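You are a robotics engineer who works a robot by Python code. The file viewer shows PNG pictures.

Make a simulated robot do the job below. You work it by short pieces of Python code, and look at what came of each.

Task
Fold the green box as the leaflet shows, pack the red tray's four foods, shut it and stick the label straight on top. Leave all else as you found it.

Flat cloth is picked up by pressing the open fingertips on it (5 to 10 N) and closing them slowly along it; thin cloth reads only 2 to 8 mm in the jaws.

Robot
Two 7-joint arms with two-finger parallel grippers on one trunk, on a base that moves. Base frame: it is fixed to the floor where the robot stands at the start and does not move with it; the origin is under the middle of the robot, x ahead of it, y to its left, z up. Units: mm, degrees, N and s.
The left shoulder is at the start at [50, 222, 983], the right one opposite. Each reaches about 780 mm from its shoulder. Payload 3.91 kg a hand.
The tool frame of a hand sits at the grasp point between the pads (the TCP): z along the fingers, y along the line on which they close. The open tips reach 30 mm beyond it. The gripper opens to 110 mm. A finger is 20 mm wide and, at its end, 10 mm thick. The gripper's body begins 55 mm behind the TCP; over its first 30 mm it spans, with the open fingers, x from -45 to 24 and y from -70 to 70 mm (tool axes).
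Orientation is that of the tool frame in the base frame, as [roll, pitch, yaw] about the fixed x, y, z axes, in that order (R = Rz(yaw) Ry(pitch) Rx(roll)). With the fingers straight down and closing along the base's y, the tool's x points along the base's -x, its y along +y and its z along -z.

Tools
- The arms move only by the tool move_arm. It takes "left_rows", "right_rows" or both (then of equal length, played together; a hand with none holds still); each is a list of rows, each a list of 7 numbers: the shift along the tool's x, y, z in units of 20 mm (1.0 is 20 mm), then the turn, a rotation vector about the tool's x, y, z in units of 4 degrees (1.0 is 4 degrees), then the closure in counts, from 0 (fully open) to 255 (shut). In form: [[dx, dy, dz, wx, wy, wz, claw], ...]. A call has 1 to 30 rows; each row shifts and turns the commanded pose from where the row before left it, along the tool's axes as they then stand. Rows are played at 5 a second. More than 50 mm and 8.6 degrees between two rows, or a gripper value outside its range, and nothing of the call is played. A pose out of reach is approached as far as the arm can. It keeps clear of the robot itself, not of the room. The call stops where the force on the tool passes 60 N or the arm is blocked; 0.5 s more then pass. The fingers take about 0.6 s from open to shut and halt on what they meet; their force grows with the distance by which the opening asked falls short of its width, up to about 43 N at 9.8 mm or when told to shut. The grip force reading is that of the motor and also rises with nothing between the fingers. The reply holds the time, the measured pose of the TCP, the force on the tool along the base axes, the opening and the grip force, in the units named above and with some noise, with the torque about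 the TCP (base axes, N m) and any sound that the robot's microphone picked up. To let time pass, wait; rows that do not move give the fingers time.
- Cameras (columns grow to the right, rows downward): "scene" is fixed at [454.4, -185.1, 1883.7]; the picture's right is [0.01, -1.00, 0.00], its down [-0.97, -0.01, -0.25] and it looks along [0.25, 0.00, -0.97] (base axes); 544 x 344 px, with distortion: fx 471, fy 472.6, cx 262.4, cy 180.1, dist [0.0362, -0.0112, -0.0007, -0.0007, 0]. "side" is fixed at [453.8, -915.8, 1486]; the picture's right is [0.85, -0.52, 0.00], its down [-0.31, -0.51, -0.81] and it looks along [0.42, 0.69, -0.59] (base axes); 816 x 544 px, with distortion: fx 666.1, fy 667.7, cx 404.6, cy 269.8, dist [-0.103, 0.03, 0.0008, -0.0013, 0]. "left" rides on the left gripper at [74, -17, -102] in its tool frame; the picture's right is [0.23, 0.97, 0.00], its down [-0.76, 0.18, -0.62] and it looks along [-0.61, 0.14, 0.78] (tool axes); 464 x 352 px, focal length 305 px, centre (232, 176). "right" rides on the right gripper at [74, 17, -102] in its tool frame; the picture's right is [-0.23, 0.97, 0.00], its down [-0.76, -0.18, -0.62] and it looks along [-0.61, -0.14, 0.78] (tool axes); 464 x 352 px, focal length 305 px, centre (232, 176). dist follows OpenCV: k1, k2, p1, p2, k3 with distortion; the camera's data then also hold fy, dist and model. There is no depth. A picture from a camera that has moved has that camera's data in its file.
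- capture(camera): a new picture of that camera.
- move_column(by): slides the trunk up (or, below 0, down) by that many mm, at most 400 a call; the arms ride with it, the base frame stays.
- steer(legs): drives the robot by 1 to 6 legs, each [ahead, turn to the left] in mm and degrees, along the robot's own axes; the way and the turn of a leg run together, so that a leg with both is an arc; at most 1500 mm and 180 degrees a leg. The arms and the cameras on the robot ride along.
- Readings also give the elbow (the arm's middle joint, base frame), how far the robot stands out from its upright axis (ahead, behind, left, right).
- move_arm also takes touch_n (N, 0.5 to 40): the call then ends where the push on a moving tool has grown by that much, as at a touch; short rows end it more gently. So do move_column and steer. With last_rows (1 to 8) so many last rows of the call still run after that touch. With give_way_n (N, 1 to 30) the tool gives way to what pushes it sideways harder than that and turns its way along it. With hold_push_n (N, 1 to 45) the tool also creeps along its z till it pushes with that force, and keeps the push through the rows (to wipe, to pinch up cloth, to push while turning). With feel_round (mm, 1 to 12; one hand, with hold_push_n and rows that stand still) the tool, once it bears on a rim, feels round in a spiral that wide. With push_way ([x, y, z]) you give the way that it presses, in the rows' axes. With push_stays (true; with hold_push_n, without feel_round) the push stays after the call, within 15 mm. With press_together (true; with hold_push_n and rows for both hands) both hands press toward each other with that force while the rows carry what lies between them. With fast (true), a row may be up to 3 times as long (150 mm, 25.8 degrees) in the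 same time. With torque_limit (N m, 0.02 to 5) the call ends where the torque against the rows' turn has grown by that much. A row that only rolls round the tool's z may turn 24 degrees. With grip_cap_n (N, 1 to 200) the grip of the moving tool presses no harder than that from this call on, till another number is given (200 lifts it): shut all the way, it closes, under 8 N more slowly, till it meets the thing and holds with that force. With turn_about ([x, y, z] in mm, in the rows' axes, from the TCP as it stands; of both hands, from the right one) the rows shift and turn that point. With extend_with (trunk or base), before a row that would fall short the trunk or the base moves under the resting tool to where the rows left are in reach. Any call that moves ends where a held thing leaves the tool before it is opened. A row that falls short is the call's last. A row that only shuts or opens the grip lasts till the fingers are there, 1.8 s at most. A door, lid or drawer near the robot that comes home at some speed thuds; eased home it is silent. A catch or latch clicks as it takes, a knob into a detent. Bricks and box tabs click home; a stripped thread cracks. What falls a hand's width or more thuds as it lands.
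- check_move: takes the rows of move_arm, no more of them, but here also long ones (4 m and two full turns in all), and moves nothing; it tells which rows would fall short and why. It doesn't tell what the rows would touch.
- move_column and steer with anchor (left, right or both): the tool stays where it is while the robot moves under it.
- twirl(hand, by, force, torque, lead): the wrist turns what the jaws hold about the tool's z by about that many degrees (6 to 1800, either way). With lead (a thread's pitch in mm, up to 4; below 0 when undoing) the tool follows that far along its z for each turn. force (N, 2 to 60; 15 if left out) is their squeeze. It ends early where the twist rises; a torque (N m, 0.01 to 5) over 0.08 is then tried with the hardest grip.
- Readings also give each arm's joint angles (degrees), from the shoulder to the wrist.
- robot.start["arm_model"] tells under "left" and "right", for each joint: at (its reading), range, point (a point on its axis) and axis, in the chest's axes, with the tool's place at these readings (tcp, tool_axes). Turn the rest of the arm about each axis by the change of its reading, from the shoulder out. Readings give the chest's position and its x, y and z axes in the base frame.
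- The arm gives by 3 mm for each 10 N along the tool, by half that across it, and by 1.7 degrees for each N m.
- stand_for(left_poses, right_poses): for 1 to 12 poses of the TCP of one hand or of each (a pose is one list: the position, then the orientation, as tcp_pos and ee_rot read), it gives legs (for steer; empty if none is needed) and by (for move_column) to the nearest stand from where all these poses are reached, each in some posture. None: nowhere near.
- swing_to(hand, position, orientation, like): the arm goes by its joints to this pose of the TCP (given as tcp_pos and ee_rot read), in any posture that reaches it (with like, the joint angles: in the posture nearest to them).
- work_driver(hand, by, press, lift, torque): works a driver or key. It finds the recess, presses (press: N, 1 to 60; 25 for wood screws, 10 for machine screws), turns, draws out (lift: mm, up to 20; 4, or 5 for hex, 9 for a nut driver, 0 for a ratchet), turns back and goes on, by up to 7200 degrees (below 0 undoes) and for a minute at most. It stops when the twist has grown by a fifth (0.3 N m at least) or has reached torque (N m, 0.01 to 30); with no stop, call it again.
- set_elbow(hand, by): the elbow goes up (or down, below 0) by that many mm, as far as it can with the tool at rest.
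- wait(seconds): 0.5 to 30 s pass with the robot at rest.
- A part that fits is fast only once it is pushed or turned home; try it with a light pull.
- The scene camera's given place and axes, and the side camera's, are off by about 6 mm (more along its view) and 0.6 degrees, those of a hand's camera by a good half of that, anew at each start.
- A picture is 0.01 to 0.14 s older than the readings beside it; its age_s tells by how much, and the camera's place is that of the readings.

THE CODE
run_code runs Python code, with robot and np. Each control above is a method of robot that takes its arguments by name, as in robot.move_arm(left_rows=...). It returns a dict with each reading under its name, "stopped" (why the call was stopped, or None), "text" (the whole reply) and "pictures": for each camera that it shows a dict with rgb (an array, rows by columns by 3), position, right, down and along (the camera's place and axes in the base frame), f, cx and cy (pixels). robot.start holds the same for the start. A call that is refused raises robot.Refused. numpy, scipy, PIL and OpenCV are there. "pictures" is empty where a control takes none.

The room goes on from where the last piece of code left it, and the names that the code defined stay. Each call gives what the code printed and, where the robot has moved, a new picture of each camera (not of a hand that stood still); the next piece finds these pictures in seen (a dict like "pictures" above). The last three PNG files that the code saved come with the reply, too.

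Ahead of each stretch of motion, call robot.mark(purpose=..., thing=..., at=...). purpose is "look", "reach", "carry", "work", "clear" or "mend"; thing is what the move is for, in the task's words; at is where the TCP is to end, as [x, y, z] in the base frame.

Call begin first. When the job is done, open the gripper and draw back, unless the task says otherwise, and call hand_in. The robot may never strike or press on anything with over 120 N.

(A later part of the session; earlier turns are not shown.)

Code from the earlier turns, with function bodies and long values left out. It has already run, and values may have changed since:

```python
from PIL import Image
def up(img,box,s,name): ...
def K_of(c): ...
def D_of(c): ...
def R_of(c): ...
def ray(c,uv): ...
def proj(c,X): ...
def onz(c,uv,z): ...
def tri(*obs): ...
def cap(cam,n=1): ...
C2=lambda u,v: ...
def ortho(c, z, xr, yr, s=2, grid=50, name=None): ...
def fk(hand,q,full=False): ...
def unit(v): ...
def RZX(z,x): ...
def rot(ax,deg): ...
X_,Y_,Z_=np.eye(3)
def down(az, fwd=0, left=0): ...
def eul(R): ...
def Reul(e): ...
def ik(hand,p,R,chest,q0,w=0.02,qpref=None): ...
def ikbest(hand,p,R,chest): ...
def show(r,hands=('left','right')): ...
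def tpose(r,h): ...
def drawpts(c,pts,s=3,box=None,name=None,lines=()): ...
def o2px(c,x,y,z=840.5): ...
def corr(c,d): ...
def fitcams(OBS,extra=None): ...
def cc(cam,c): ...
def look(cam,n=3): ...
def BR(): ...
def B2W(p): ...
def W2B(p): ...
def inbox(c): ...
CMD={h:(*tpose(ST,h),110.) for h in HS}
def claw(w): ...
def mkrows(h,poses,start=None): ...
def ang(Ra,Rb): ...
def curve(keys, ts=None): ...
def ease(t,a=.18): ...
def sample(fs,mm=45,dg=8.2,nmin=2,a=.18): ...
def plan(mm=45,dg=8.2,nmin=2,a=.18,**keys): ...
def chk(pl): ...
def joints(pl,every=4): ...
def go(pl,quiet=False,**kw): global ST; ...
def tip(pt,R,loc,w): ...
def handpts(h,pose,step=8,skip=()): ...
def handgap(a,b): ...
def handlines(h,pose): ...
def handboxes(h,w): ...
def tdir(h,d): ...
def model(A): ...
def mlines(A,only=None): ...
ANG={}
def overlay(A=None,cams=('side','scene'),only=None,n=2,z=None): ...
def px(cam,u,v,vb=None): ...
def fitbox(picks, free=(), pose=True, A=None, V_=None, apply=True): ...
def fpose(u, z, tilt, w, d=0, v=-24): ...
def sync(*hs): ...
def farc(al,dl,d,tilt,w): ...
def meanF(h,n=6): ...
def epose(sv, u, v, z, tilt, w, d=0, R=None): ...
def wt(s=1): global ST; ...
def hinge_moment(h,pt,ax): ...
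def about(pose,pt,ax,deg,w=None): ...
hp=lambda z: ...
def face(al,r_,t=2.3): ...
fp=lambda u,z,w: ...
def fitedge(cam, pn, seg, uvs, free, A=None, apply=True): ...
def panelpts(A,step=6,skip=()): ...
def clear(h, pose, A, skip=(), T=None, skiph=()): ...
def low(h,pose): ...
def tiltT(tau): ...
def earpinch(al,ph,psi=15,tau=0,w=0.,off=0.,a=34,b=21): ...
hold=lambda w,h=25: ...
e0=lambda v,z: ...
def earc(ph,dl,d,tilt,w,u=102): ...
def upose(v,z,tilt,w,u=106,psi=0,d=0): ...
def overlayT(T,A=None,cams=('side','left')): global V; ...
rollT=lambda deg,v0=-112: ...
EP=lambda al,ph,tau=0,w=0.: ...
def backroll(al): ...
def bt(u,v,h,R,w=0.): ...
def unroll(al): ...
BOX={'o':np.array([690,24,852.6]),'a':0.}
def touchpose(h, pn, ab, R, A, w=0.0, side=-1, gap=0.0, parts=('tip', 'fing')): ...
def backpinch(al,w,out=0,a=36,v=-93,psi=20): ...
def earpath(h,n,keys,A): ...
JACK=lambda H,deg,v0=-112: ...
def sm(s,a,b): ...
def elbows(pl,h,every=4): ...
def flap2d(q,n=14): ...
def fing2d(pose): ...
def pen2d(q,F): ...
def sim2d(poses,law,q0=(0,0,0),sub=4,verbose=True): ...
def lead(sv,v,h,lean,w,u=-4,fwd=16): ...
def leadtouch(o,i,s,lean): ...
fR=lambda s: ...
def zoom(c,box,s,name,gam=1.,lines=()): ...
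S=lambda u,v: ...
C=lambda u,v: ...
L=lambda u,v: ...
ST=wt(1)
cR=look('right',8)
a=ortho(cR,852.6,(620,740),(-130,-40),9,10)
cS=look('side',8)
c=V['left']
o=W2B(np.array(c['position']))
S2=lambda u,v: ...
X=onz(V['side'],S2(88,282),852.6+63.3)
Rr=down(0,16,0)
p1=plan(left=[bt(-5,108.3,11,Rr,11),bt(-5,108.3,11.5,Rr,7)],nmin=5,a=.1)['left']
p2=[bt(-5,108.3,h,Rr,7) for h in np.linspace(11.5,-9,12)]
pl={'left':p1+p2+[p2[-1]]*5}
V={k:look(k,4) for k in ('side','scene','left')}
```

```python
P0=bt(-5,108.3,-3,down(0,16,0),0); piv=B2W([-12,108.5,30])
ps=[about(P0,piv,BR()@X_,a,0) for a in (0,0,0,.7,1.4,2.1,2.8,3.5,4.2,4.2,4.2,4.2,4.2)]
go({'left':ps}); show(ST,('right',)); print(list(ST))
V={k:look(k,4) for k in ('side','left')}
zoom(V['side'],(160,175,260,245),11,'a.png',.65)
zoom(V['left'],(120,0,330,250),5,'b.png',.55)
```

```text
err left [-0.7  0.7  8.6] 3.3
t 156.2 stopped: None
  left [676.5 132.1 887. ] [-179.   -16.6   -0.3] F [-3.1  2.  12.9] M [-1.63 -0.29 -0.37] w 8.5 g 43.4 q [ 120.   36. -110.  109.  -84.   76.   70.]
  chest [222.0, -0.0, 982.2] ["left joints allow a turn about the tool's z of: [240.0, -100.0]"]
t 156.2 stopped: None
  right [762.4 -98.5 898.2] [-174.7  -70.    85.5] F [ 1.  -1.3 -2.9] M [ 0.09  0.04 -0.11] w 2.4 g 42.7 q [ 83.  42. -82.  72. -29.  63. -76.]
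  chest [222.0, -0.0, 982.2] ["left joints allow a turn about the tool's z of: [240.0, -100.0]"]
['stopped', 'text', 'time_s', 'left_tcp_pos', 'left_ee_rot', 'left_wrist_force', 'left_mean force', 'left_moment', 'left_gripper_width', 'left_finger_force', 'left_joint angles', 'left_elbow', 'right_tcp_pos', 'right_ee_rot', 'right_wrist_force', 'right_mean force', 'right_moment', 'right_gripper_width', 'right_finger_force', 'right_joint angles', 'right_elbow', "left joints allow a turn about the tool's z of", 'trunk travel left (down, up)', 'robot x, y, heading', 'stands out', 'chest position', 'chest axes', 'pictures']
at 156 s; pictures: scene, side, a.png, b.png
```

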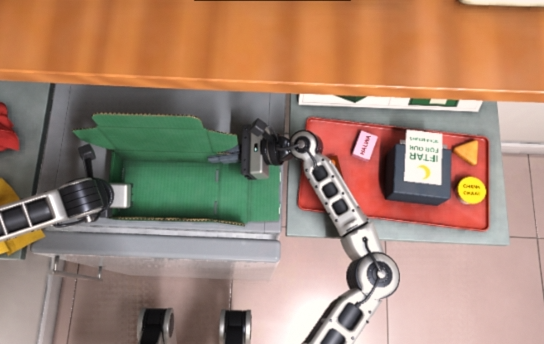

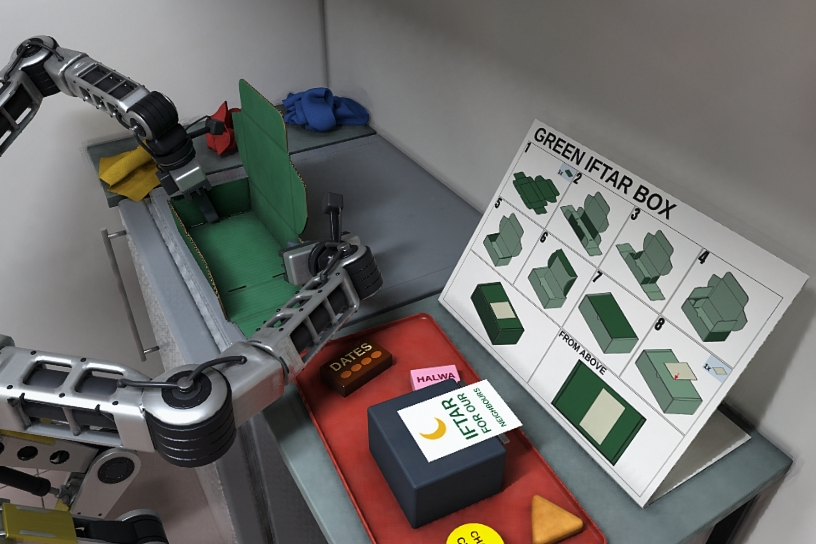

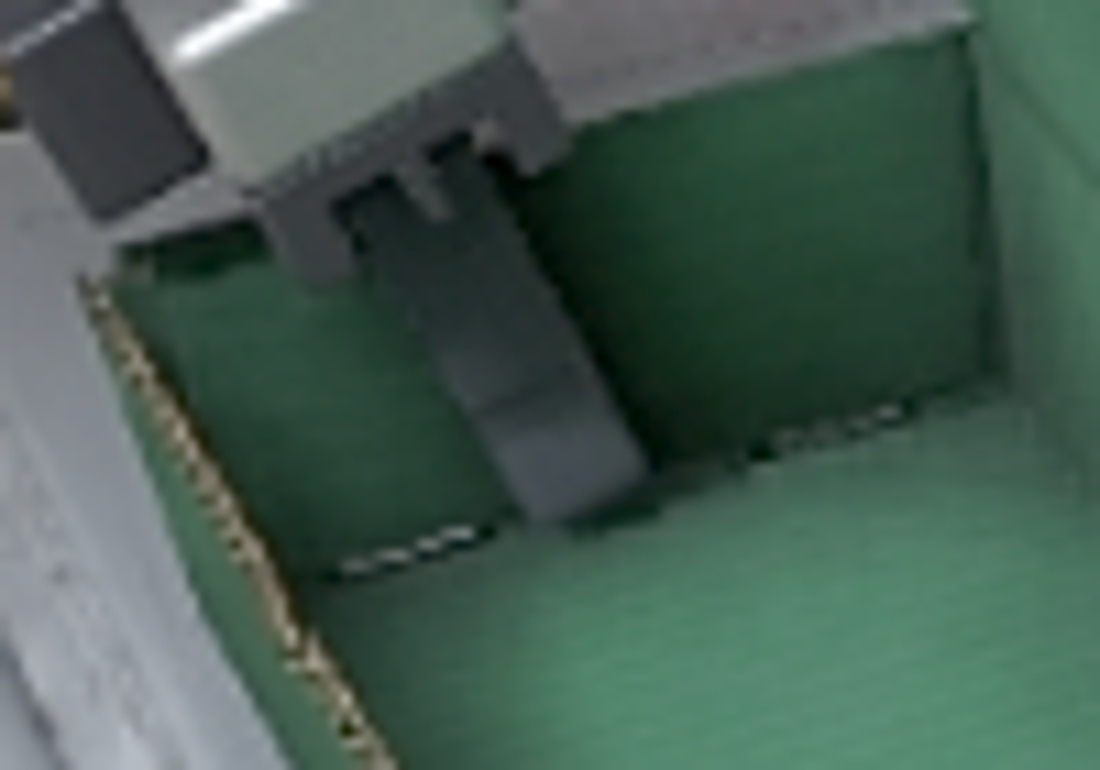

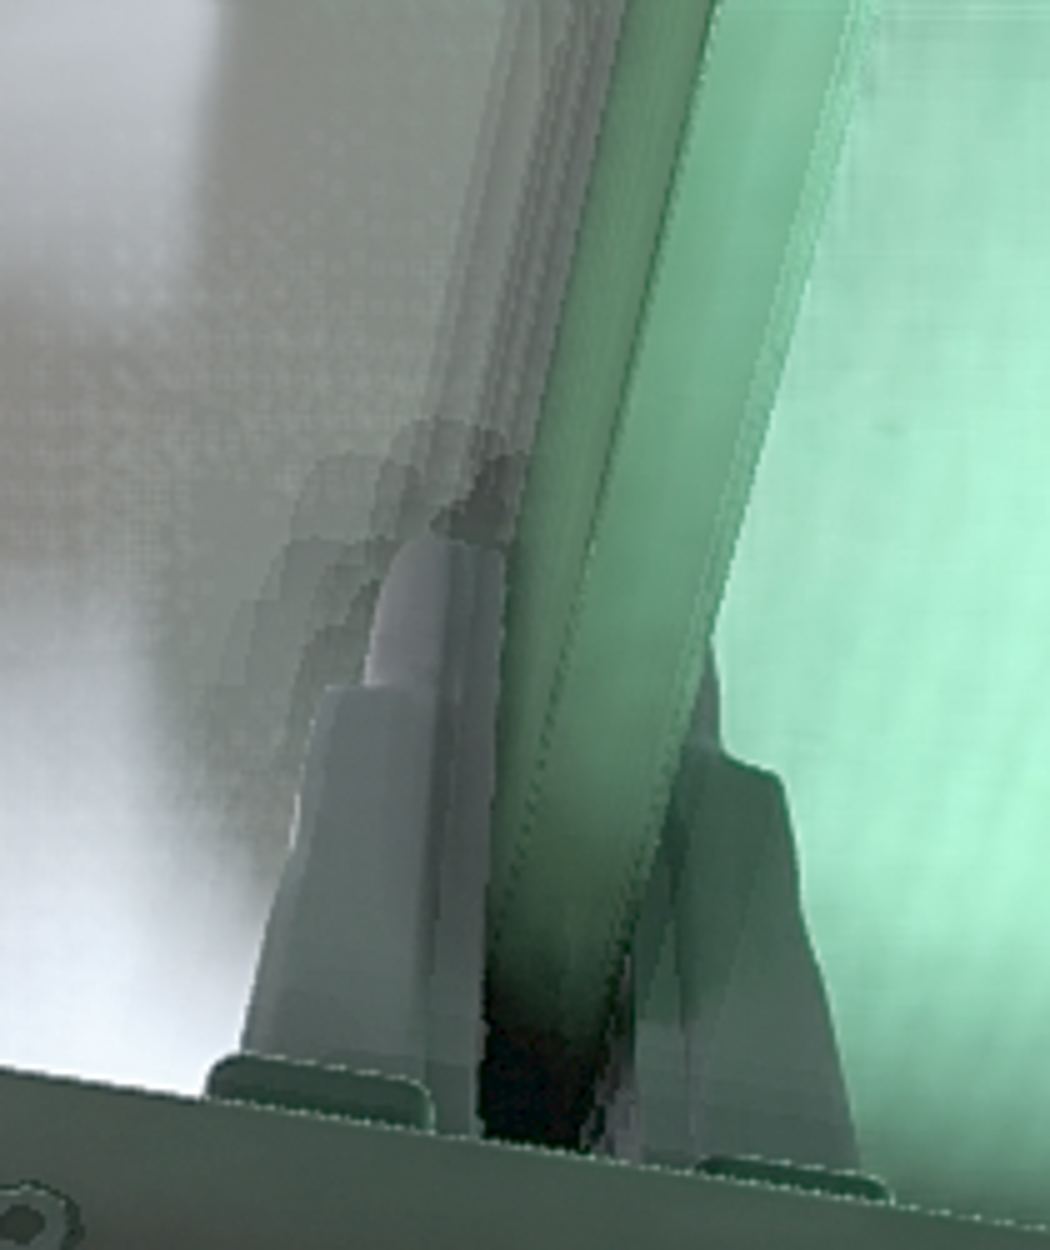

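```python
Rr=down(0,16,0)
ps=plan(left=[bt(-5,108.3,4.5,Rr,0)],nmin=4,a=.1)['left']
ps+=[bt(-5,108.3,4.5,Rr,w) for w in (12,14,16,18,18,18)]
robot.mark(purpose='work',thing='left end wall of the green box: check that the tabs hold',at=[float(x) for x in ps[-1][0]])
go({'left':ps}); show(ST,('right',))
V={k:look(k,4) for k in ('side','left')}
zoom(V['side'],(160,175,260,245),11,'a.png',.65)
zoom(V['left'],(120,0,330,250),5,'b.png',.55)
```

```text
err left [ 0.3  0.5 -0.6] 0.4
t 158.3 stopped: None
  left [677.5 131.6 885.3] [179.7 -15.8   0.3] F [ 0.7 -1.3 -0.6] M [-0.04 -0.02 -0.03] w 18.1 g 0.4 q [ 120.   37. -110.  109.  -82.   75.   69.]
  chest [223.4, 0.9, 981.7] ["left joints allow a turn about the tool's z of: [240.0, -100.0]"]
t 158.3 stopped: None
  right [762.7 -98.  898.4] [-174.5  -69.9   85.3] F [0.6 1.  0.4] M [ 0.05  0.04 -0.09] w 2.4 g 43.1 q [ 83.  42. -82.  72. -29.  63. -76.]
  chest [223.4, 0.9, 981.7] ["left joints allow a turn about the tool's z of: [240.0, -100.0]"]
at 158 s; pictures: scene, left, side, a.png, b.png
```

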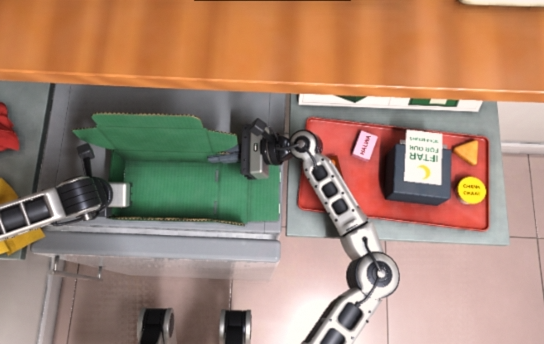

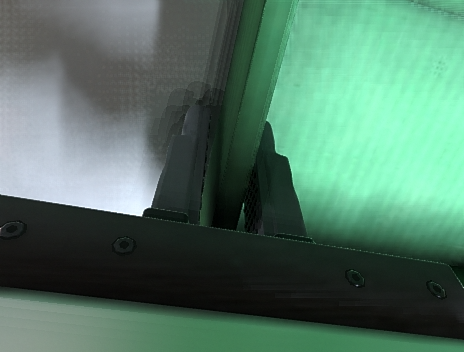

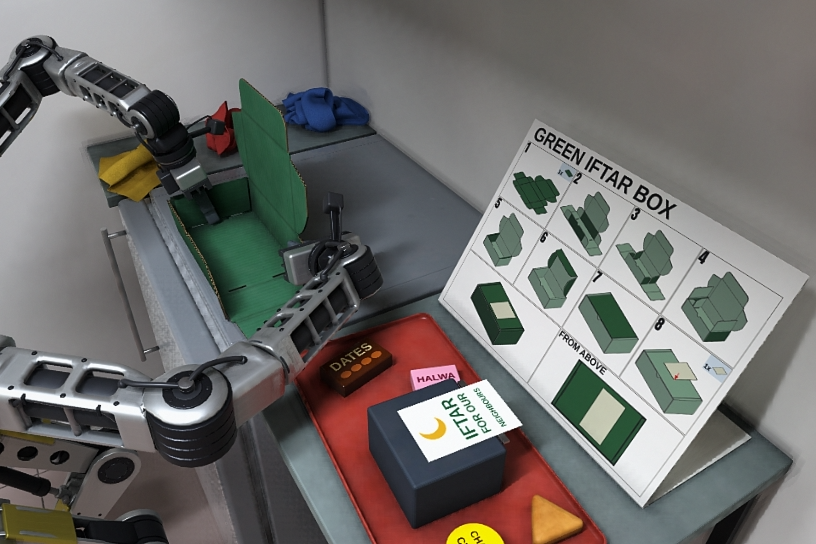

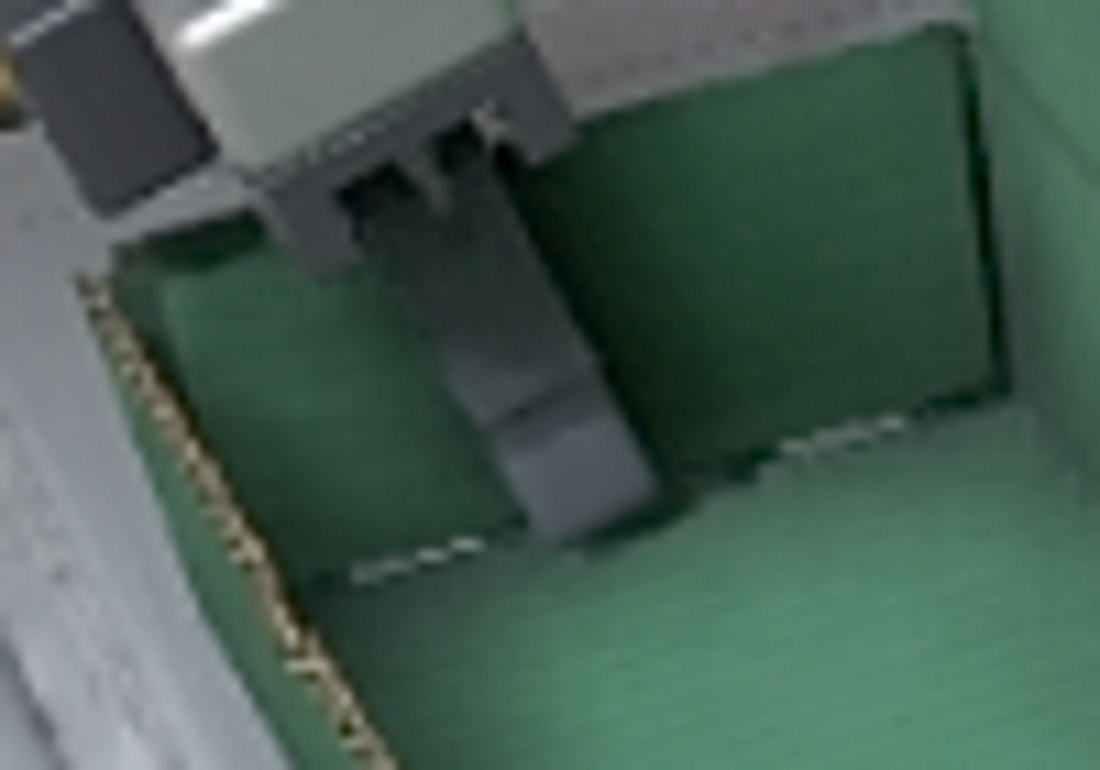

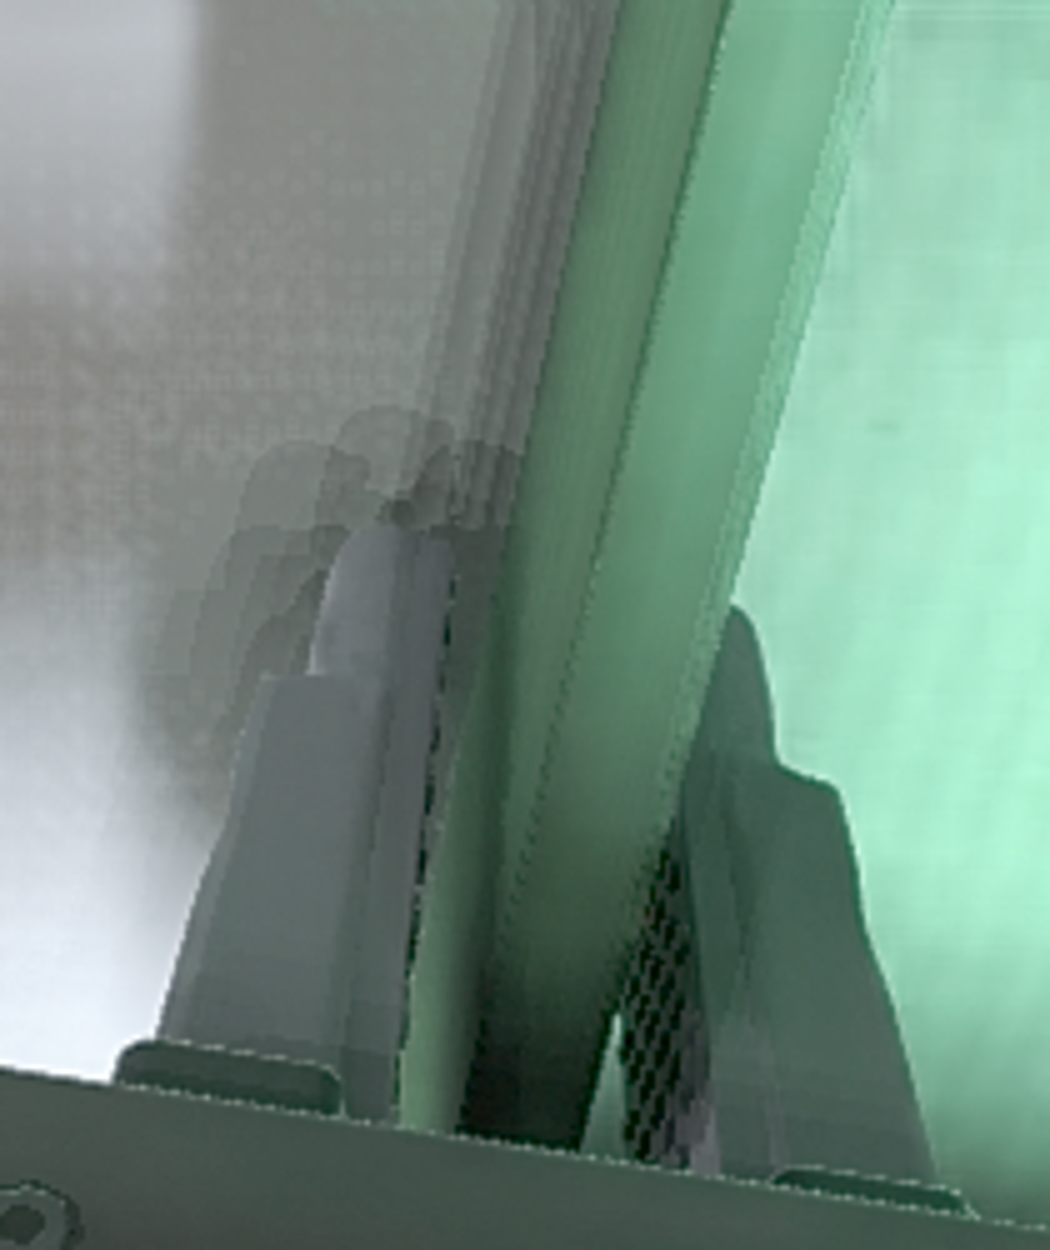

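```python
def onplane(c,uv,axis,val):
    o=W2B(np.array(c['position'])); d=BR().T@ray(c,uv); return o+d*(val-o[axis])/d[axis]
c=V['side']
for nm,uv in [('tabF',(417,560)),('tabB',(845,435)),('inner back-bottom',(990,385))]: print(nm,onplane(c,S2(*uv),1,99.6).round(1))
print('outer corner',onplane(c,S2(112,248),1,112.5).round(1),'F corner',onplane(c,S2(85,280),1,109.5).round(1))
def padpose(u,v,h,R,w,s=1): return tip(B2W([u,v,h]),BR()@R,[0,s*w/2,30],w)   # inner pad's tip edge centre
ks=[(0,16,45,8,-5),(15,15,76,14,-8),(40,11,80,18,-10),(65,5,80,17,-11),(86,1,80,14,-12)]
kL=[padpose(u,100.5-10.5*np.sin(np.radians(az)),h,down(az,f,0),w) for az,f,w,h,u in ks]
pl=plan(left=kL,mm=20,dg=7)
A=dict(ANG,F=84,B=89,iL=176,oL=90)
for p_ in pl['left']: print(W2B(p_[0]).round(),round(p_[2]),clear('left',p_,A,skip=('iL','base','eBL','eFL','sL')),low('left',p_))
chk(pl); joints(pl)
```

```text
tabF [-34.9  99.6   3.6]
tabB [37.7 99.6  3.2]
inner back-bottom [63.2 99.6  4.5]
outer corner [-68.6 112.5  65.5] F corner [-74.2 109.5  63. ]
[-13. 113.  34.] 26 [(9.9, 'oL', 'body'), (13.1, 'fL', 'cam'), (17.8, 'F', 'body')] (5.3, 'tip')
[-13. 123.  37.] 44 [(11.6, 'oL', 'fing'), (13.1, 'fL', 'cam'), (19.5, 'F', 'body')] (7.8, 'tip')
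[-15. 128.  38.] 58 [(12.7, 'oL', 'fing'), (14.9, 'fL', 'cam'), (20.3, 'F', 'body')] (9.0, 'tip')
[-20. 133.  40.] 71 [(12.7, 'oL', 'fing'), (20.6, 'fL', 'cam'), (20.7, 'F', 'body')] (8.9, 'tip')
[-26. 134.  41.] 76 [(11.6, 'oL', 'fing'), (21.3, 'F', 'body'), (28.2, 'fL', 'cam')] (8.3, 'tip')
[-30. 133.  41.] 78 [(11.1, 'oL', 'fing'), (21.9, 'F', 'body'), (36.4, 'fL', 'cam')] (8.0, 'tip')
[-34. 131.  42.] 79 [(11.3, 'oL', 'fing'), (22.7, 'F', 'body'), (45.2, 'fL', 'cam')] (7.8, 'tip')
[-37. 128.  42.] 80 [(11.7, 'oL', 'fing'), (23.8, 'F', 'body'), (53.9, 'fL', 'cam')] (7.8, 'tip')
[-40. 125.  42.] 80 [(11.8, 'oL', 'fing'), (25.2, 'F', 'body'), (62.2, 'fL', 'cam')] (8.0, 'tip')
[-43. 122.  43.] 80 [(11.5, 'oL', 'fing'), (25.8, 'F', 'rack'), (65.4, 'B', 'tip')] (8.6, 'tip')
[-45. 118.  43.] 80 [(11.5, 'oL', 'fing'), (26.0, 'F', 'fing'), (64.8, 'B', 'fing')] (9.5, 'tip')
[-47. 114.  43.] 80 [(11.6, 'oL', 'fing'), (20.4, 'F', 'fing'), (64.1, 'B', 'fing')] (10.5, 'tip')
[-49. 110.  44.] 80 [(11.7, 'oL', 'fing'), (16.4, 'F', 'fing'), (63.6, 'B', 'fing')] (11.6, 'tip')
[-50. 106.  44.] 80 [(11.7, 'oL', 'fing'), (14.2, 'F', 'fing'), (63.2, 'B', 'fing')] (12.4, 'tip')
[-51. 102.  44.] 80 [(11.6, 'oL', 'fing'), (12.9, 'F', 'fing'), (63.1, 'B', 'fing')] (13.3, 'tip')
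[-52.  98.  44.] 80 [(11.6, 'oL', 'fing'), (12.6, 'F', 'fing'), (63.5, 'B', 'fing')] (14.1, 'tip')
[-52.  95.  43.] 80 [(11.7, 'oL', 'fing'), (12.8, 'F', 'fing'), (63.9, 'B', 'fing')] (14.6, 'tip')
[-52.  93.  43.] 80 [(11.8, 'oL', 'fing'), (13.5, 'F', 'fing'), (64.2, 'B', 'fing')] (14.9, 'tip')
[-52.  93.  43.] 80 [(11.8, 'oL', 'fing'), (13.6, 'F', 'fing'), (64.3, 'B', 'fing')] (15.0, 'tip')
19 rows: every row is in reach
left 0 [677. 135. 887.] 0.0 [ 121.   37. -110.  109.  -82.   76.   69.]
left 4 [665. 157. 893.] 0.0 [ 123.   42. -111.  112.  -81.   77.   83.]
left 8 [650. 148. 895.] 0.0 [ 124.   40. -112.  112.  -76.   78.  106.]
left 12 [641. 133. 896.] 0.0 [ 125.   36. -112.  108.  -69.   79.  128.]
left 16 [638. 118. 896.] 0.0 [ 125.   32. -114.  105.  -64.   79.  147.]
left 18 [638. 115. 896.] 0.0 [ 125.   32. -114.  104.  -63.   79.  150.]
at 158 s; pictures: scene, side
```

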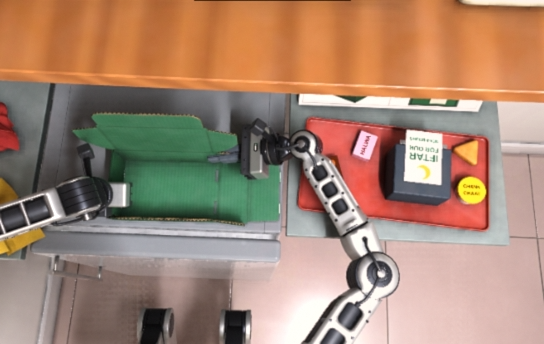

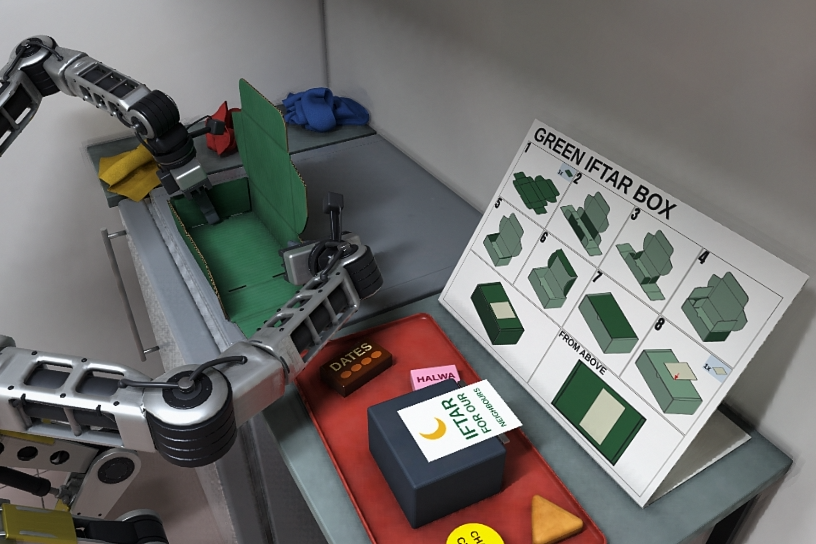

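```python
robot.mark(purpose='mend',thing='front wall of the green box: push it upright so the left tabs can drop',at=[float(x) for x in pl['left'][-1][0]])
go(pl)
V=overlay(dict(ANG,F=84,iL=176),('side','left'))
zoom(V['side'],(160,175,260,245),11,'a.png',.65)
```

```text
err left [-1.   1.4  0.6] 0.5
t 162.4 stopped: None
  left [637.1 116.7 896.5] [179.2   0.3  86.2] F [ 0.6 -3.1 -0.2] M [-0.04 -0.02 -0.09] w 79.3 g 0.8 q [ 125.   32. -114.  104.  -63.   80.  150.]
  chest [223.3, 0.9, 981.5] ["left joints allow a turn about the tool's z of: [330.0, -40.0]"]
at 162 s; pictures: scene, left, side, side.png, left.png, a.png
```

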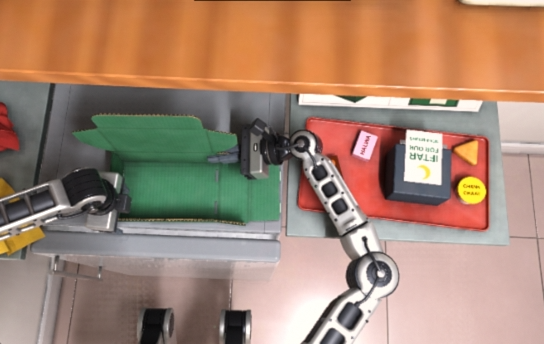

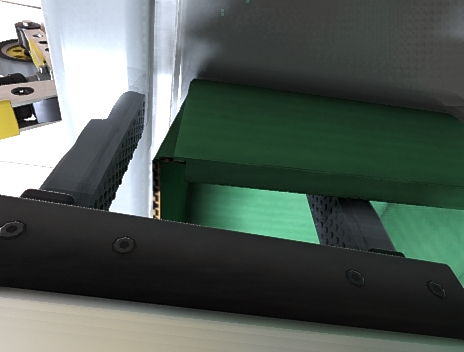

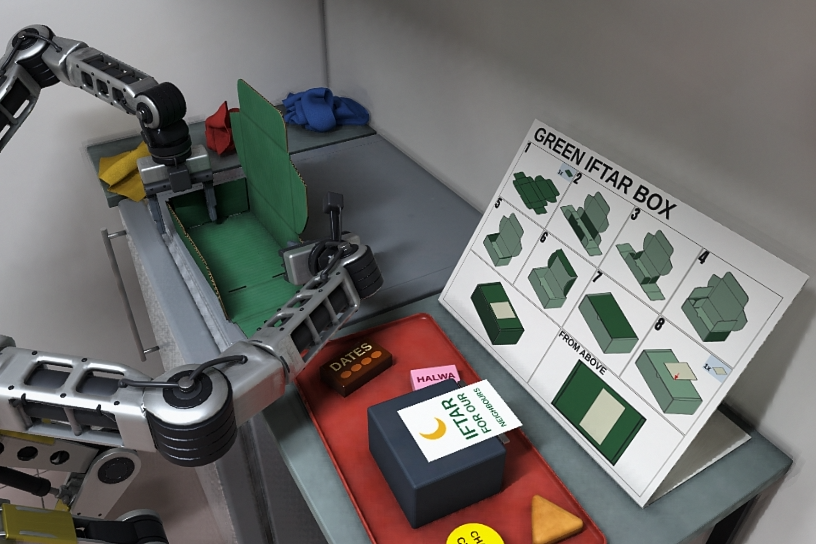

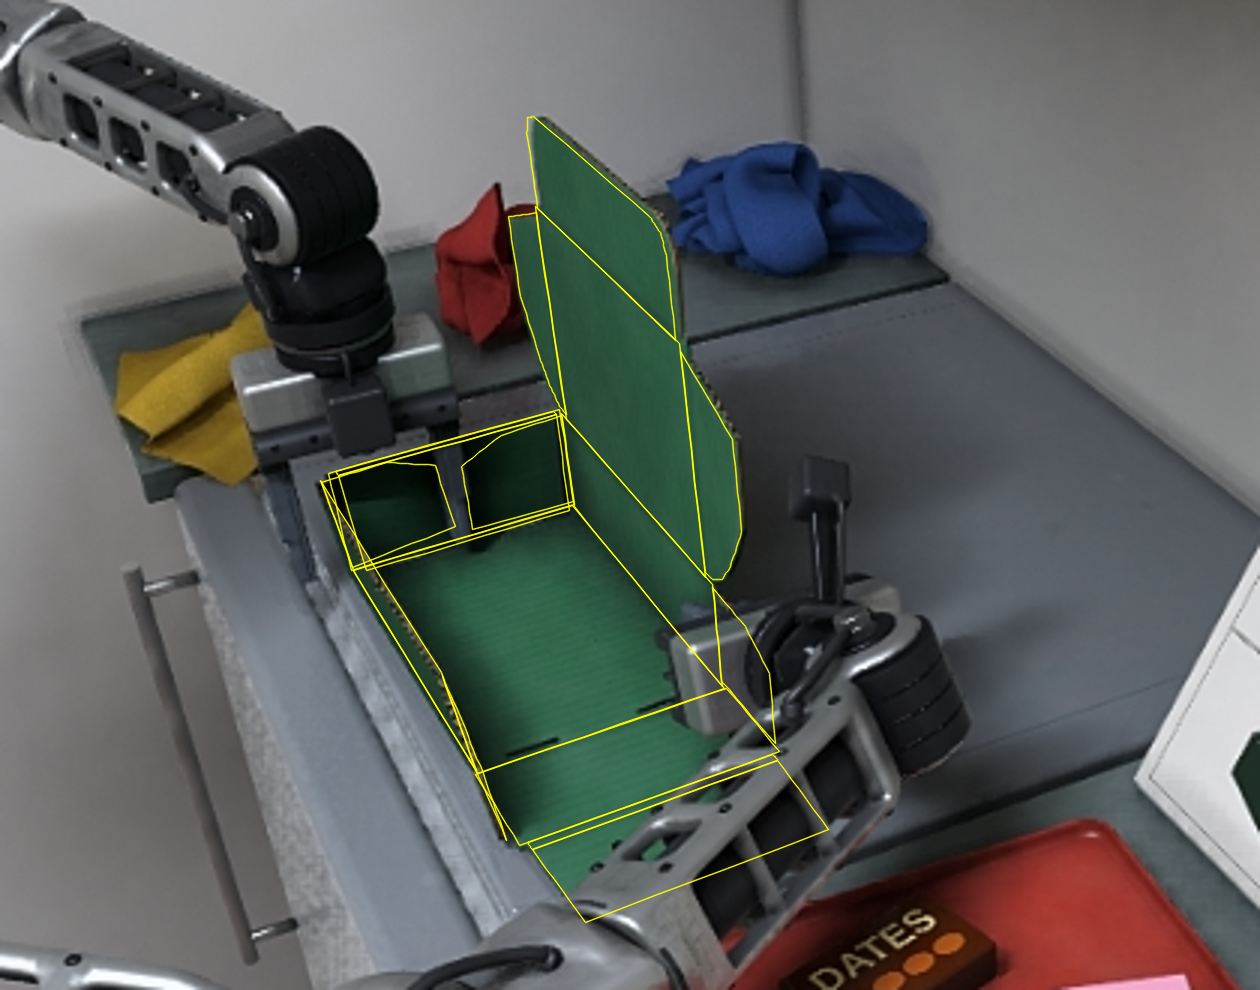

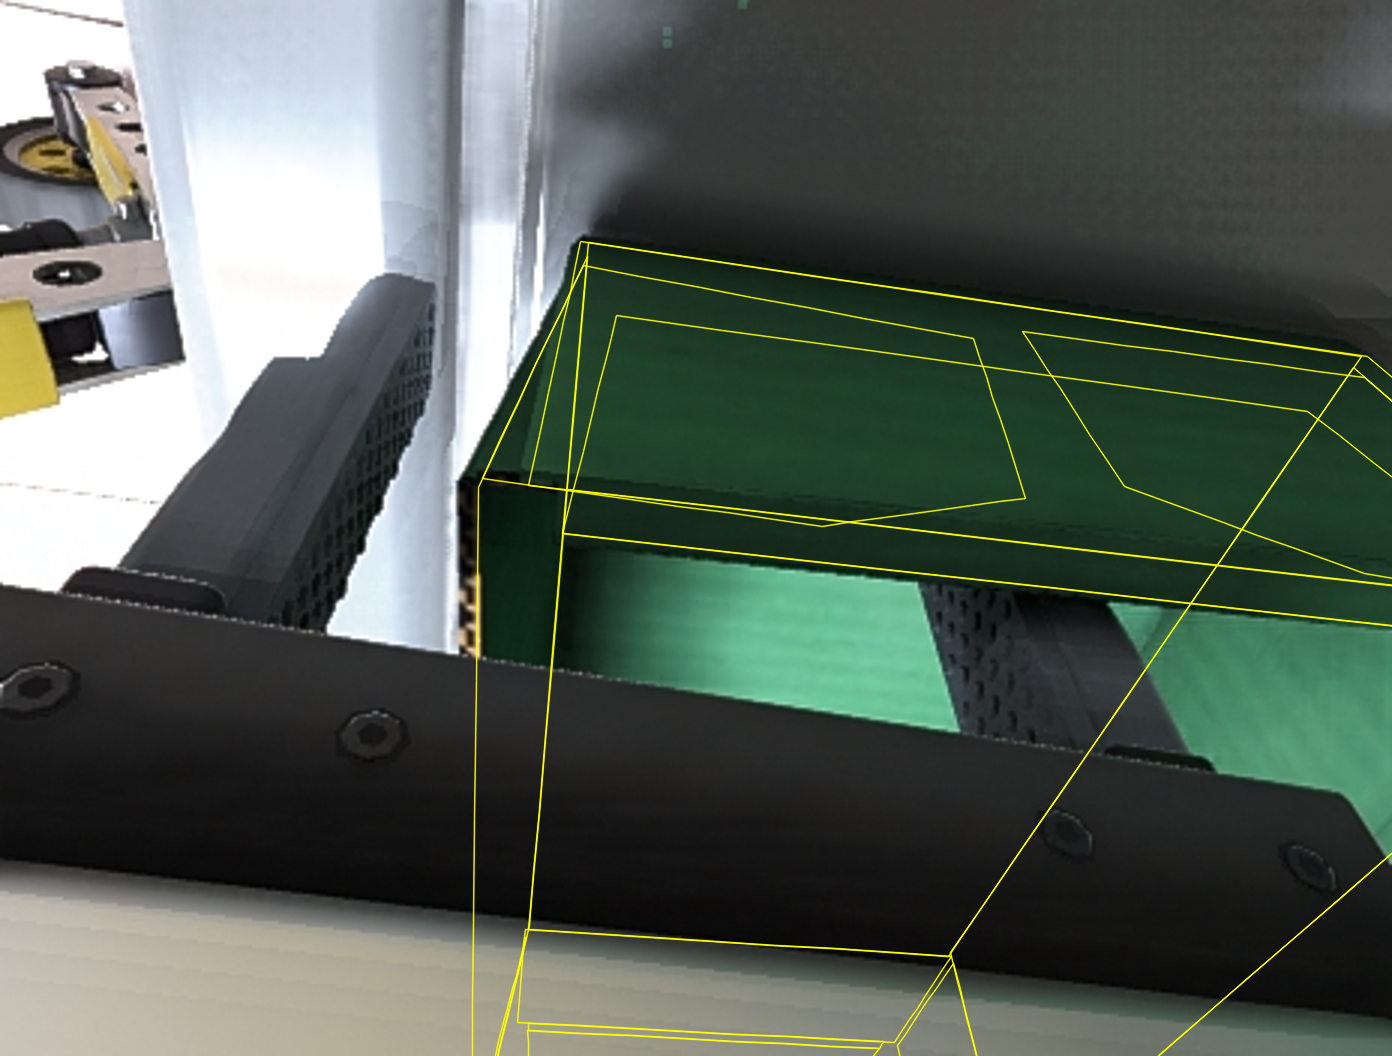

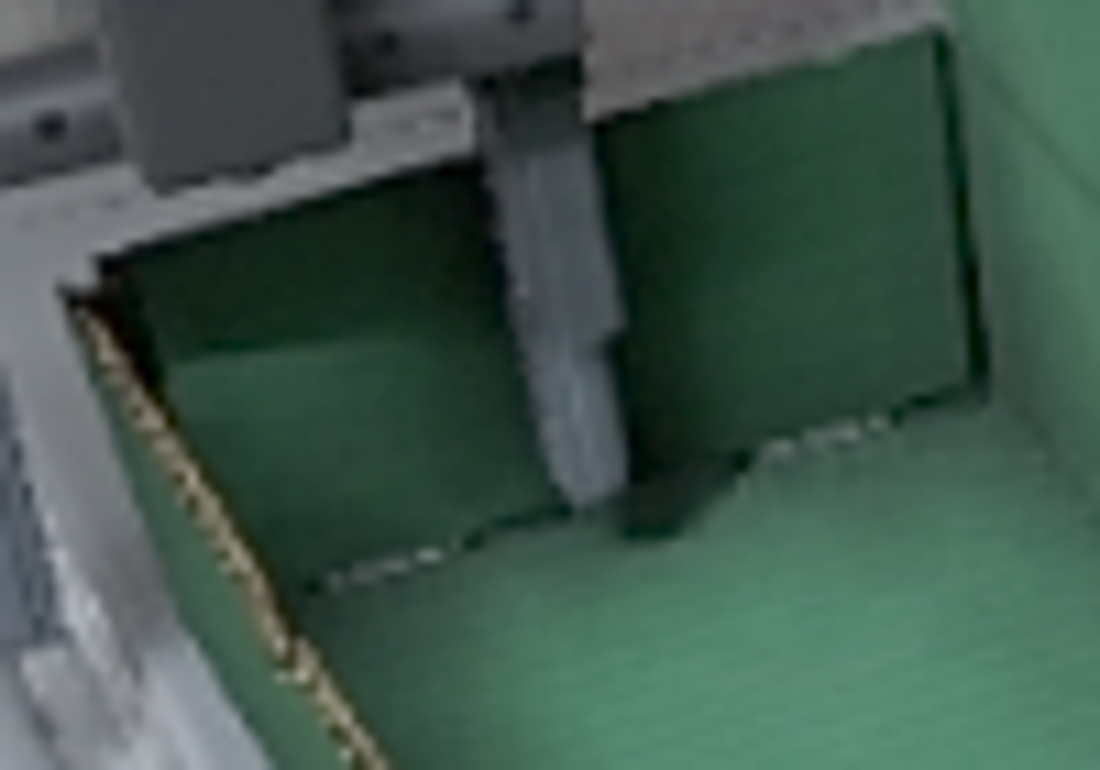

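```python
Rq=down(86,1,1)
kL=[padpose(-12,93,17,Rq,68),padpose(-12,95,17,Rq,58),padpose(-11.5,98,15,Rq,55.5),padpose(-11.5,100,6,Rq,55.5)]
ps=[]
for k,n in zip(kL,(4,4,3,7)):
    a=ps[-1] if ps else CMD['left']; f=curve([a,k]); ps+=[f(s) for s in np.linspace(0,1,n+1)[1:]]
go({'left':ps+[ps[-1]]*3}); show(ST,('right',))
V={k:look(k,4) for k in ('side','left')}
zoom(V['side'],(160,175,260,245),11,'a.png',.65); zoom(V['left'],(100,60,400,240),4,'b.png',.55)
```

```text
err left [-0.4  0.1  2.1] 0.5
t 166.7 stopped: None
  left [650.4 124.1 890.2] [179.   -0.8  86.1] F [-0.6 -6.8  3.3] M [ 0.05 -0.11 -0.23] w 55.4 g 0.1 q [ 124.   32. -114.  102.  -64.   80.  148.]
  chest [223.2, 0.7, 981.5] ["left joints allow a turn about the tool's z of: [320.0, -40.0]"]
t 166.7 stopped: None
  right [762.7 -96.7 898.5] [-174.7  -70.    84.7] F [0.3 4.3 0. ] M [ 0.02  0.   -0.61] w 2.5 g 43.5 q [ 83.  42. -83.  73. -29.  62. -75.]
  chest [223.2, 0.7, 981.5] ["left joints allow a turn about the tool's z of: [320.0, -40.0]"]
at 167 s; pictures: scene, left, side, a.png, b.png
```

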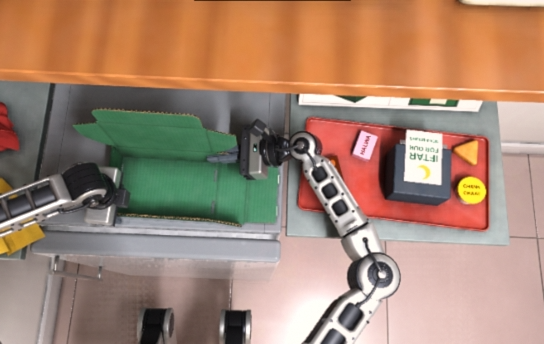

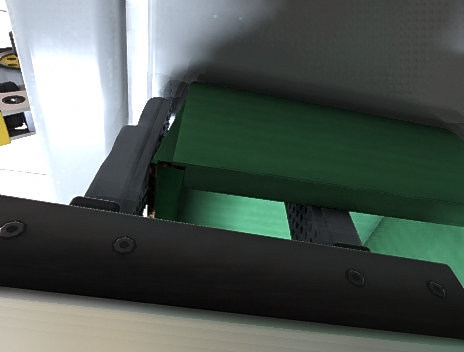

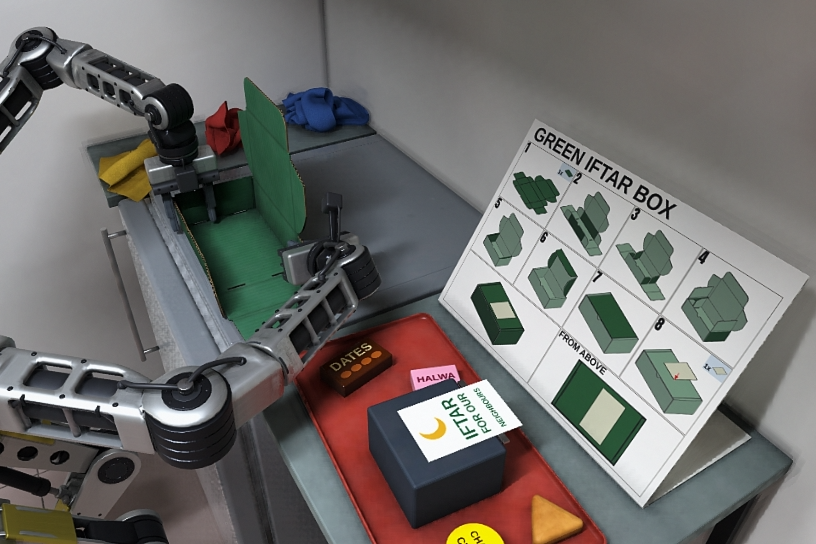

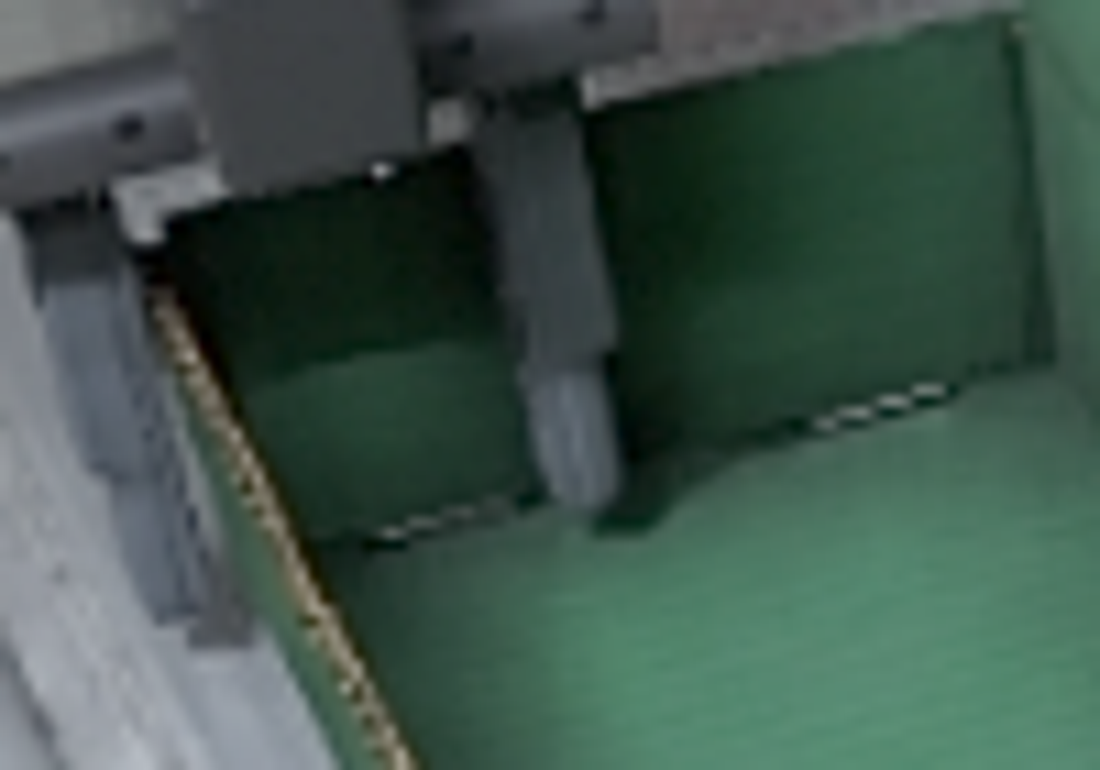

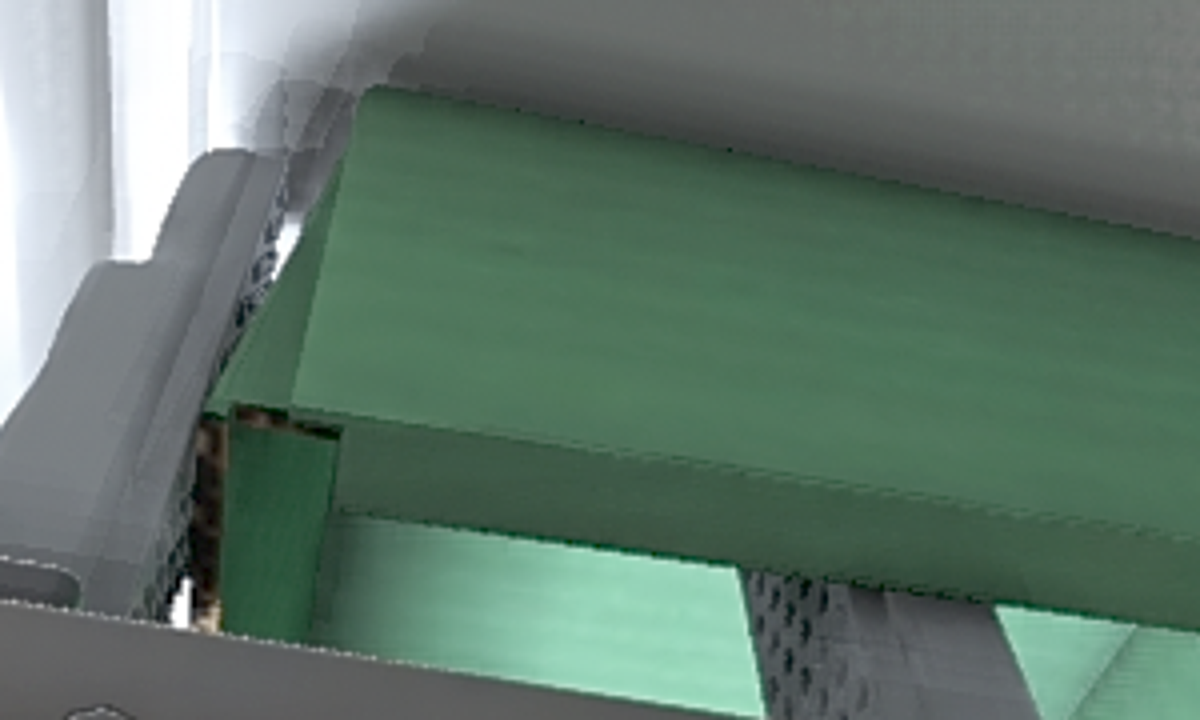

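```python
c=V['left']; L2=lambda u,v:np.array([100+u/4,60+v/4]); print('cam',W2B(np.array(c['position'])).round(1))
for nm,uv in [('foot L',(368,87)),('foot mid',(800,163)),('foot R',(1195,238))]: print(nm,onplane(c,L2(*uv),2,-1.8).round(1))
for nm,uv in [('outer top corner',(292,408)),('outer top',(700,459)),('spine outer edge',(700,469)),('spine inner edge',(690,562)),('spine L outer',(345,426)),('spine L inner',(335,510)),('F top outer',(203,415)),('ear top',(260,418))]:
    print(nm,[onplane(c,L2(*uv),2,h).round(1) for h in (63.3,64.7,66,68)])
show(ST)
```

```text
cam [-52.  176.6 140.4]
foot L [-59.2 120.3  -1.8]
foot mid [ -5.2 118.5  -1.8]
foot R [ 49.4 115.9  -1.8]
outer top corner [array([-59.8, 119.8,  63.3]), array([-59.6, 120.9,  64.7]), array([-59.5, 121.8,  66. ]), array([-59.3, 123.3,  68. ])]
outer top [array([-27.2, 119.3,  63.3]), array([-27.7, 120.4,  64.7]), array([-28.1, 121.3,  66. ]), array([-28.7, 122.8,  68. ])]
spine outer edge [array([-27. , 118.3,  63.3]), array([-27.4, 119.4,  64.7]), array([-27.9, 120.4,  66. ]), array([-28.5, 121.9,  68. ])]
spine inner edge [array([-25.4, 108.2,  63.3]), array([-25.9, 109.5,  64.7]), array([-26.3, 110.6,  66. ]), array([-27. , 112.4,  68. ])]
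spine L outer [array([-55.6, 118.7,  63.3]), array([-55.6, 119.7,  64.7]), array([-55.5, 120.7,  66. ]), array([-55.4, 122.2,  68. ])]
spine L inner [array([-55.9, 110. ,  63.3]), array([-55.8, 111.2,  64.7]), array([-55.8, 112.3,  66. ]), array([-55.7, 114. ,  68. ])]
F top outer [array([-66.5, 118.2,  63.3]), array([-66.3, 119.3,  64.7]), array([-66. , 120.3,  66. ]), array([-65.7, 121.8,  68. ])]
ear top [array([-62.2, 118.5,  63.3]), array([-62. , 119.6,  64.7]), array([-61.8, 120.6,  66. ]), array([-61.6, 122.1,  68. ])]
t 166.7 stopped: None
  left [650.4 124.1 890.2] [179.   -0.8  86.1] F [-0.6 -6.8  3.3] M [ 0.05 -0.11 -0.23] w 55.4 g 0.1 q [ 124.   32. -114.  102.  -64.   80.  148.]
  right [762.7 -96.7 898.5] [-174.7  -70.    84.7] F [0.3 4.3 0. ] M [ 0.02  0.   -0.61] w 2.5 g 43.5 q [ 83.  42. -83.  73. -29.  62. -75.]
  chest [223.2, 0.7, 981.5] ["left joints allow a turn about the tool's z of: [320.0, -40.0]"]
at 167 s; pictures: none, as the robot has not moved
```

```python
BOX0=dict(o=BOX['o'].copy(),a=BOX['a'])
o2=B2W([6.2,4.1,0]); BOX['o']=np.array(o2); BOX['a']=BOX['a']-2.3
p,R,w=CMD['left']; pi=W2B(p+R@[0,w/2,30]); print('inner pad cmd',pi.round(1),'outer pad cmd',W2B(p+R@[0,-w/2,30]).round(1))
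Rq=down(89,-1,0.5); u0,v0=pi[0],pi[1]-3
kL=[padpose(u0,v0,0,Rq,55.5),padpose(u0,v0,-12,Rq,55.5),padpose(u0,v0,-12,Rq,46.5)]
ps=[]
for k,n in zip(kL,(4,4,9)):
    a=ps[-1] if ps else CMD['left']; f=curve([a,k]); ps+=[f(s) for s in np.linspace(0,1,n+1)[1:]]
print(W2B(ps[-1][0]+ps[-1][1]@[0,-46.5/2,30]).round(1))
go({'left':ps+[ps[-1]]*4}); show(ST,('right',))
V={k:look(k,4) for k in ('side','left')}
zoom(V['side'],(160,175,260,245),11,'a.png',.65); zoom(V['left'],(100,60,400,240),4,'b.png',.55)
```

```text
inner pad cmd [-21.5  95.1   6. ] outer pad cmd [-77.   96.8   5.1]
[-68.   92.9 -11.2]
  err left [-0.4  0.8 11.6] 1.5
t 171.0 stopped: None
  left [655.8 121.5 882.6] [179.5  -0.4  87.1] F [-7.9  0.5 22.1] M [ 0.02 -0.54  0.  ] w 47.6 g 0.1 q [ 122.   31. -115.  100.  -64.   80.  148.]
  chest [222.0, 1.2, 982.3] ["left joints allow a turn about the tool's z of: [320.0, -40.0]"]
t 171.0 stopped: None
  right [763.8 -98.2 898.2] [-175.3  -69.9   84.9] F [ 3.5  2.9 -0.6] M [ 0.05 -0.05 -0.67] w 2.5 g 43.1 q [ 83.  42. -83.  73. -29.  62. -75.]
  chest [222.0, 1.2, 982.3] ["left joints allow a turn about the tool's z of: [320.0, -40.0]"]
at 171 s; pictures: scene, left, side, a.png, b.png
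```

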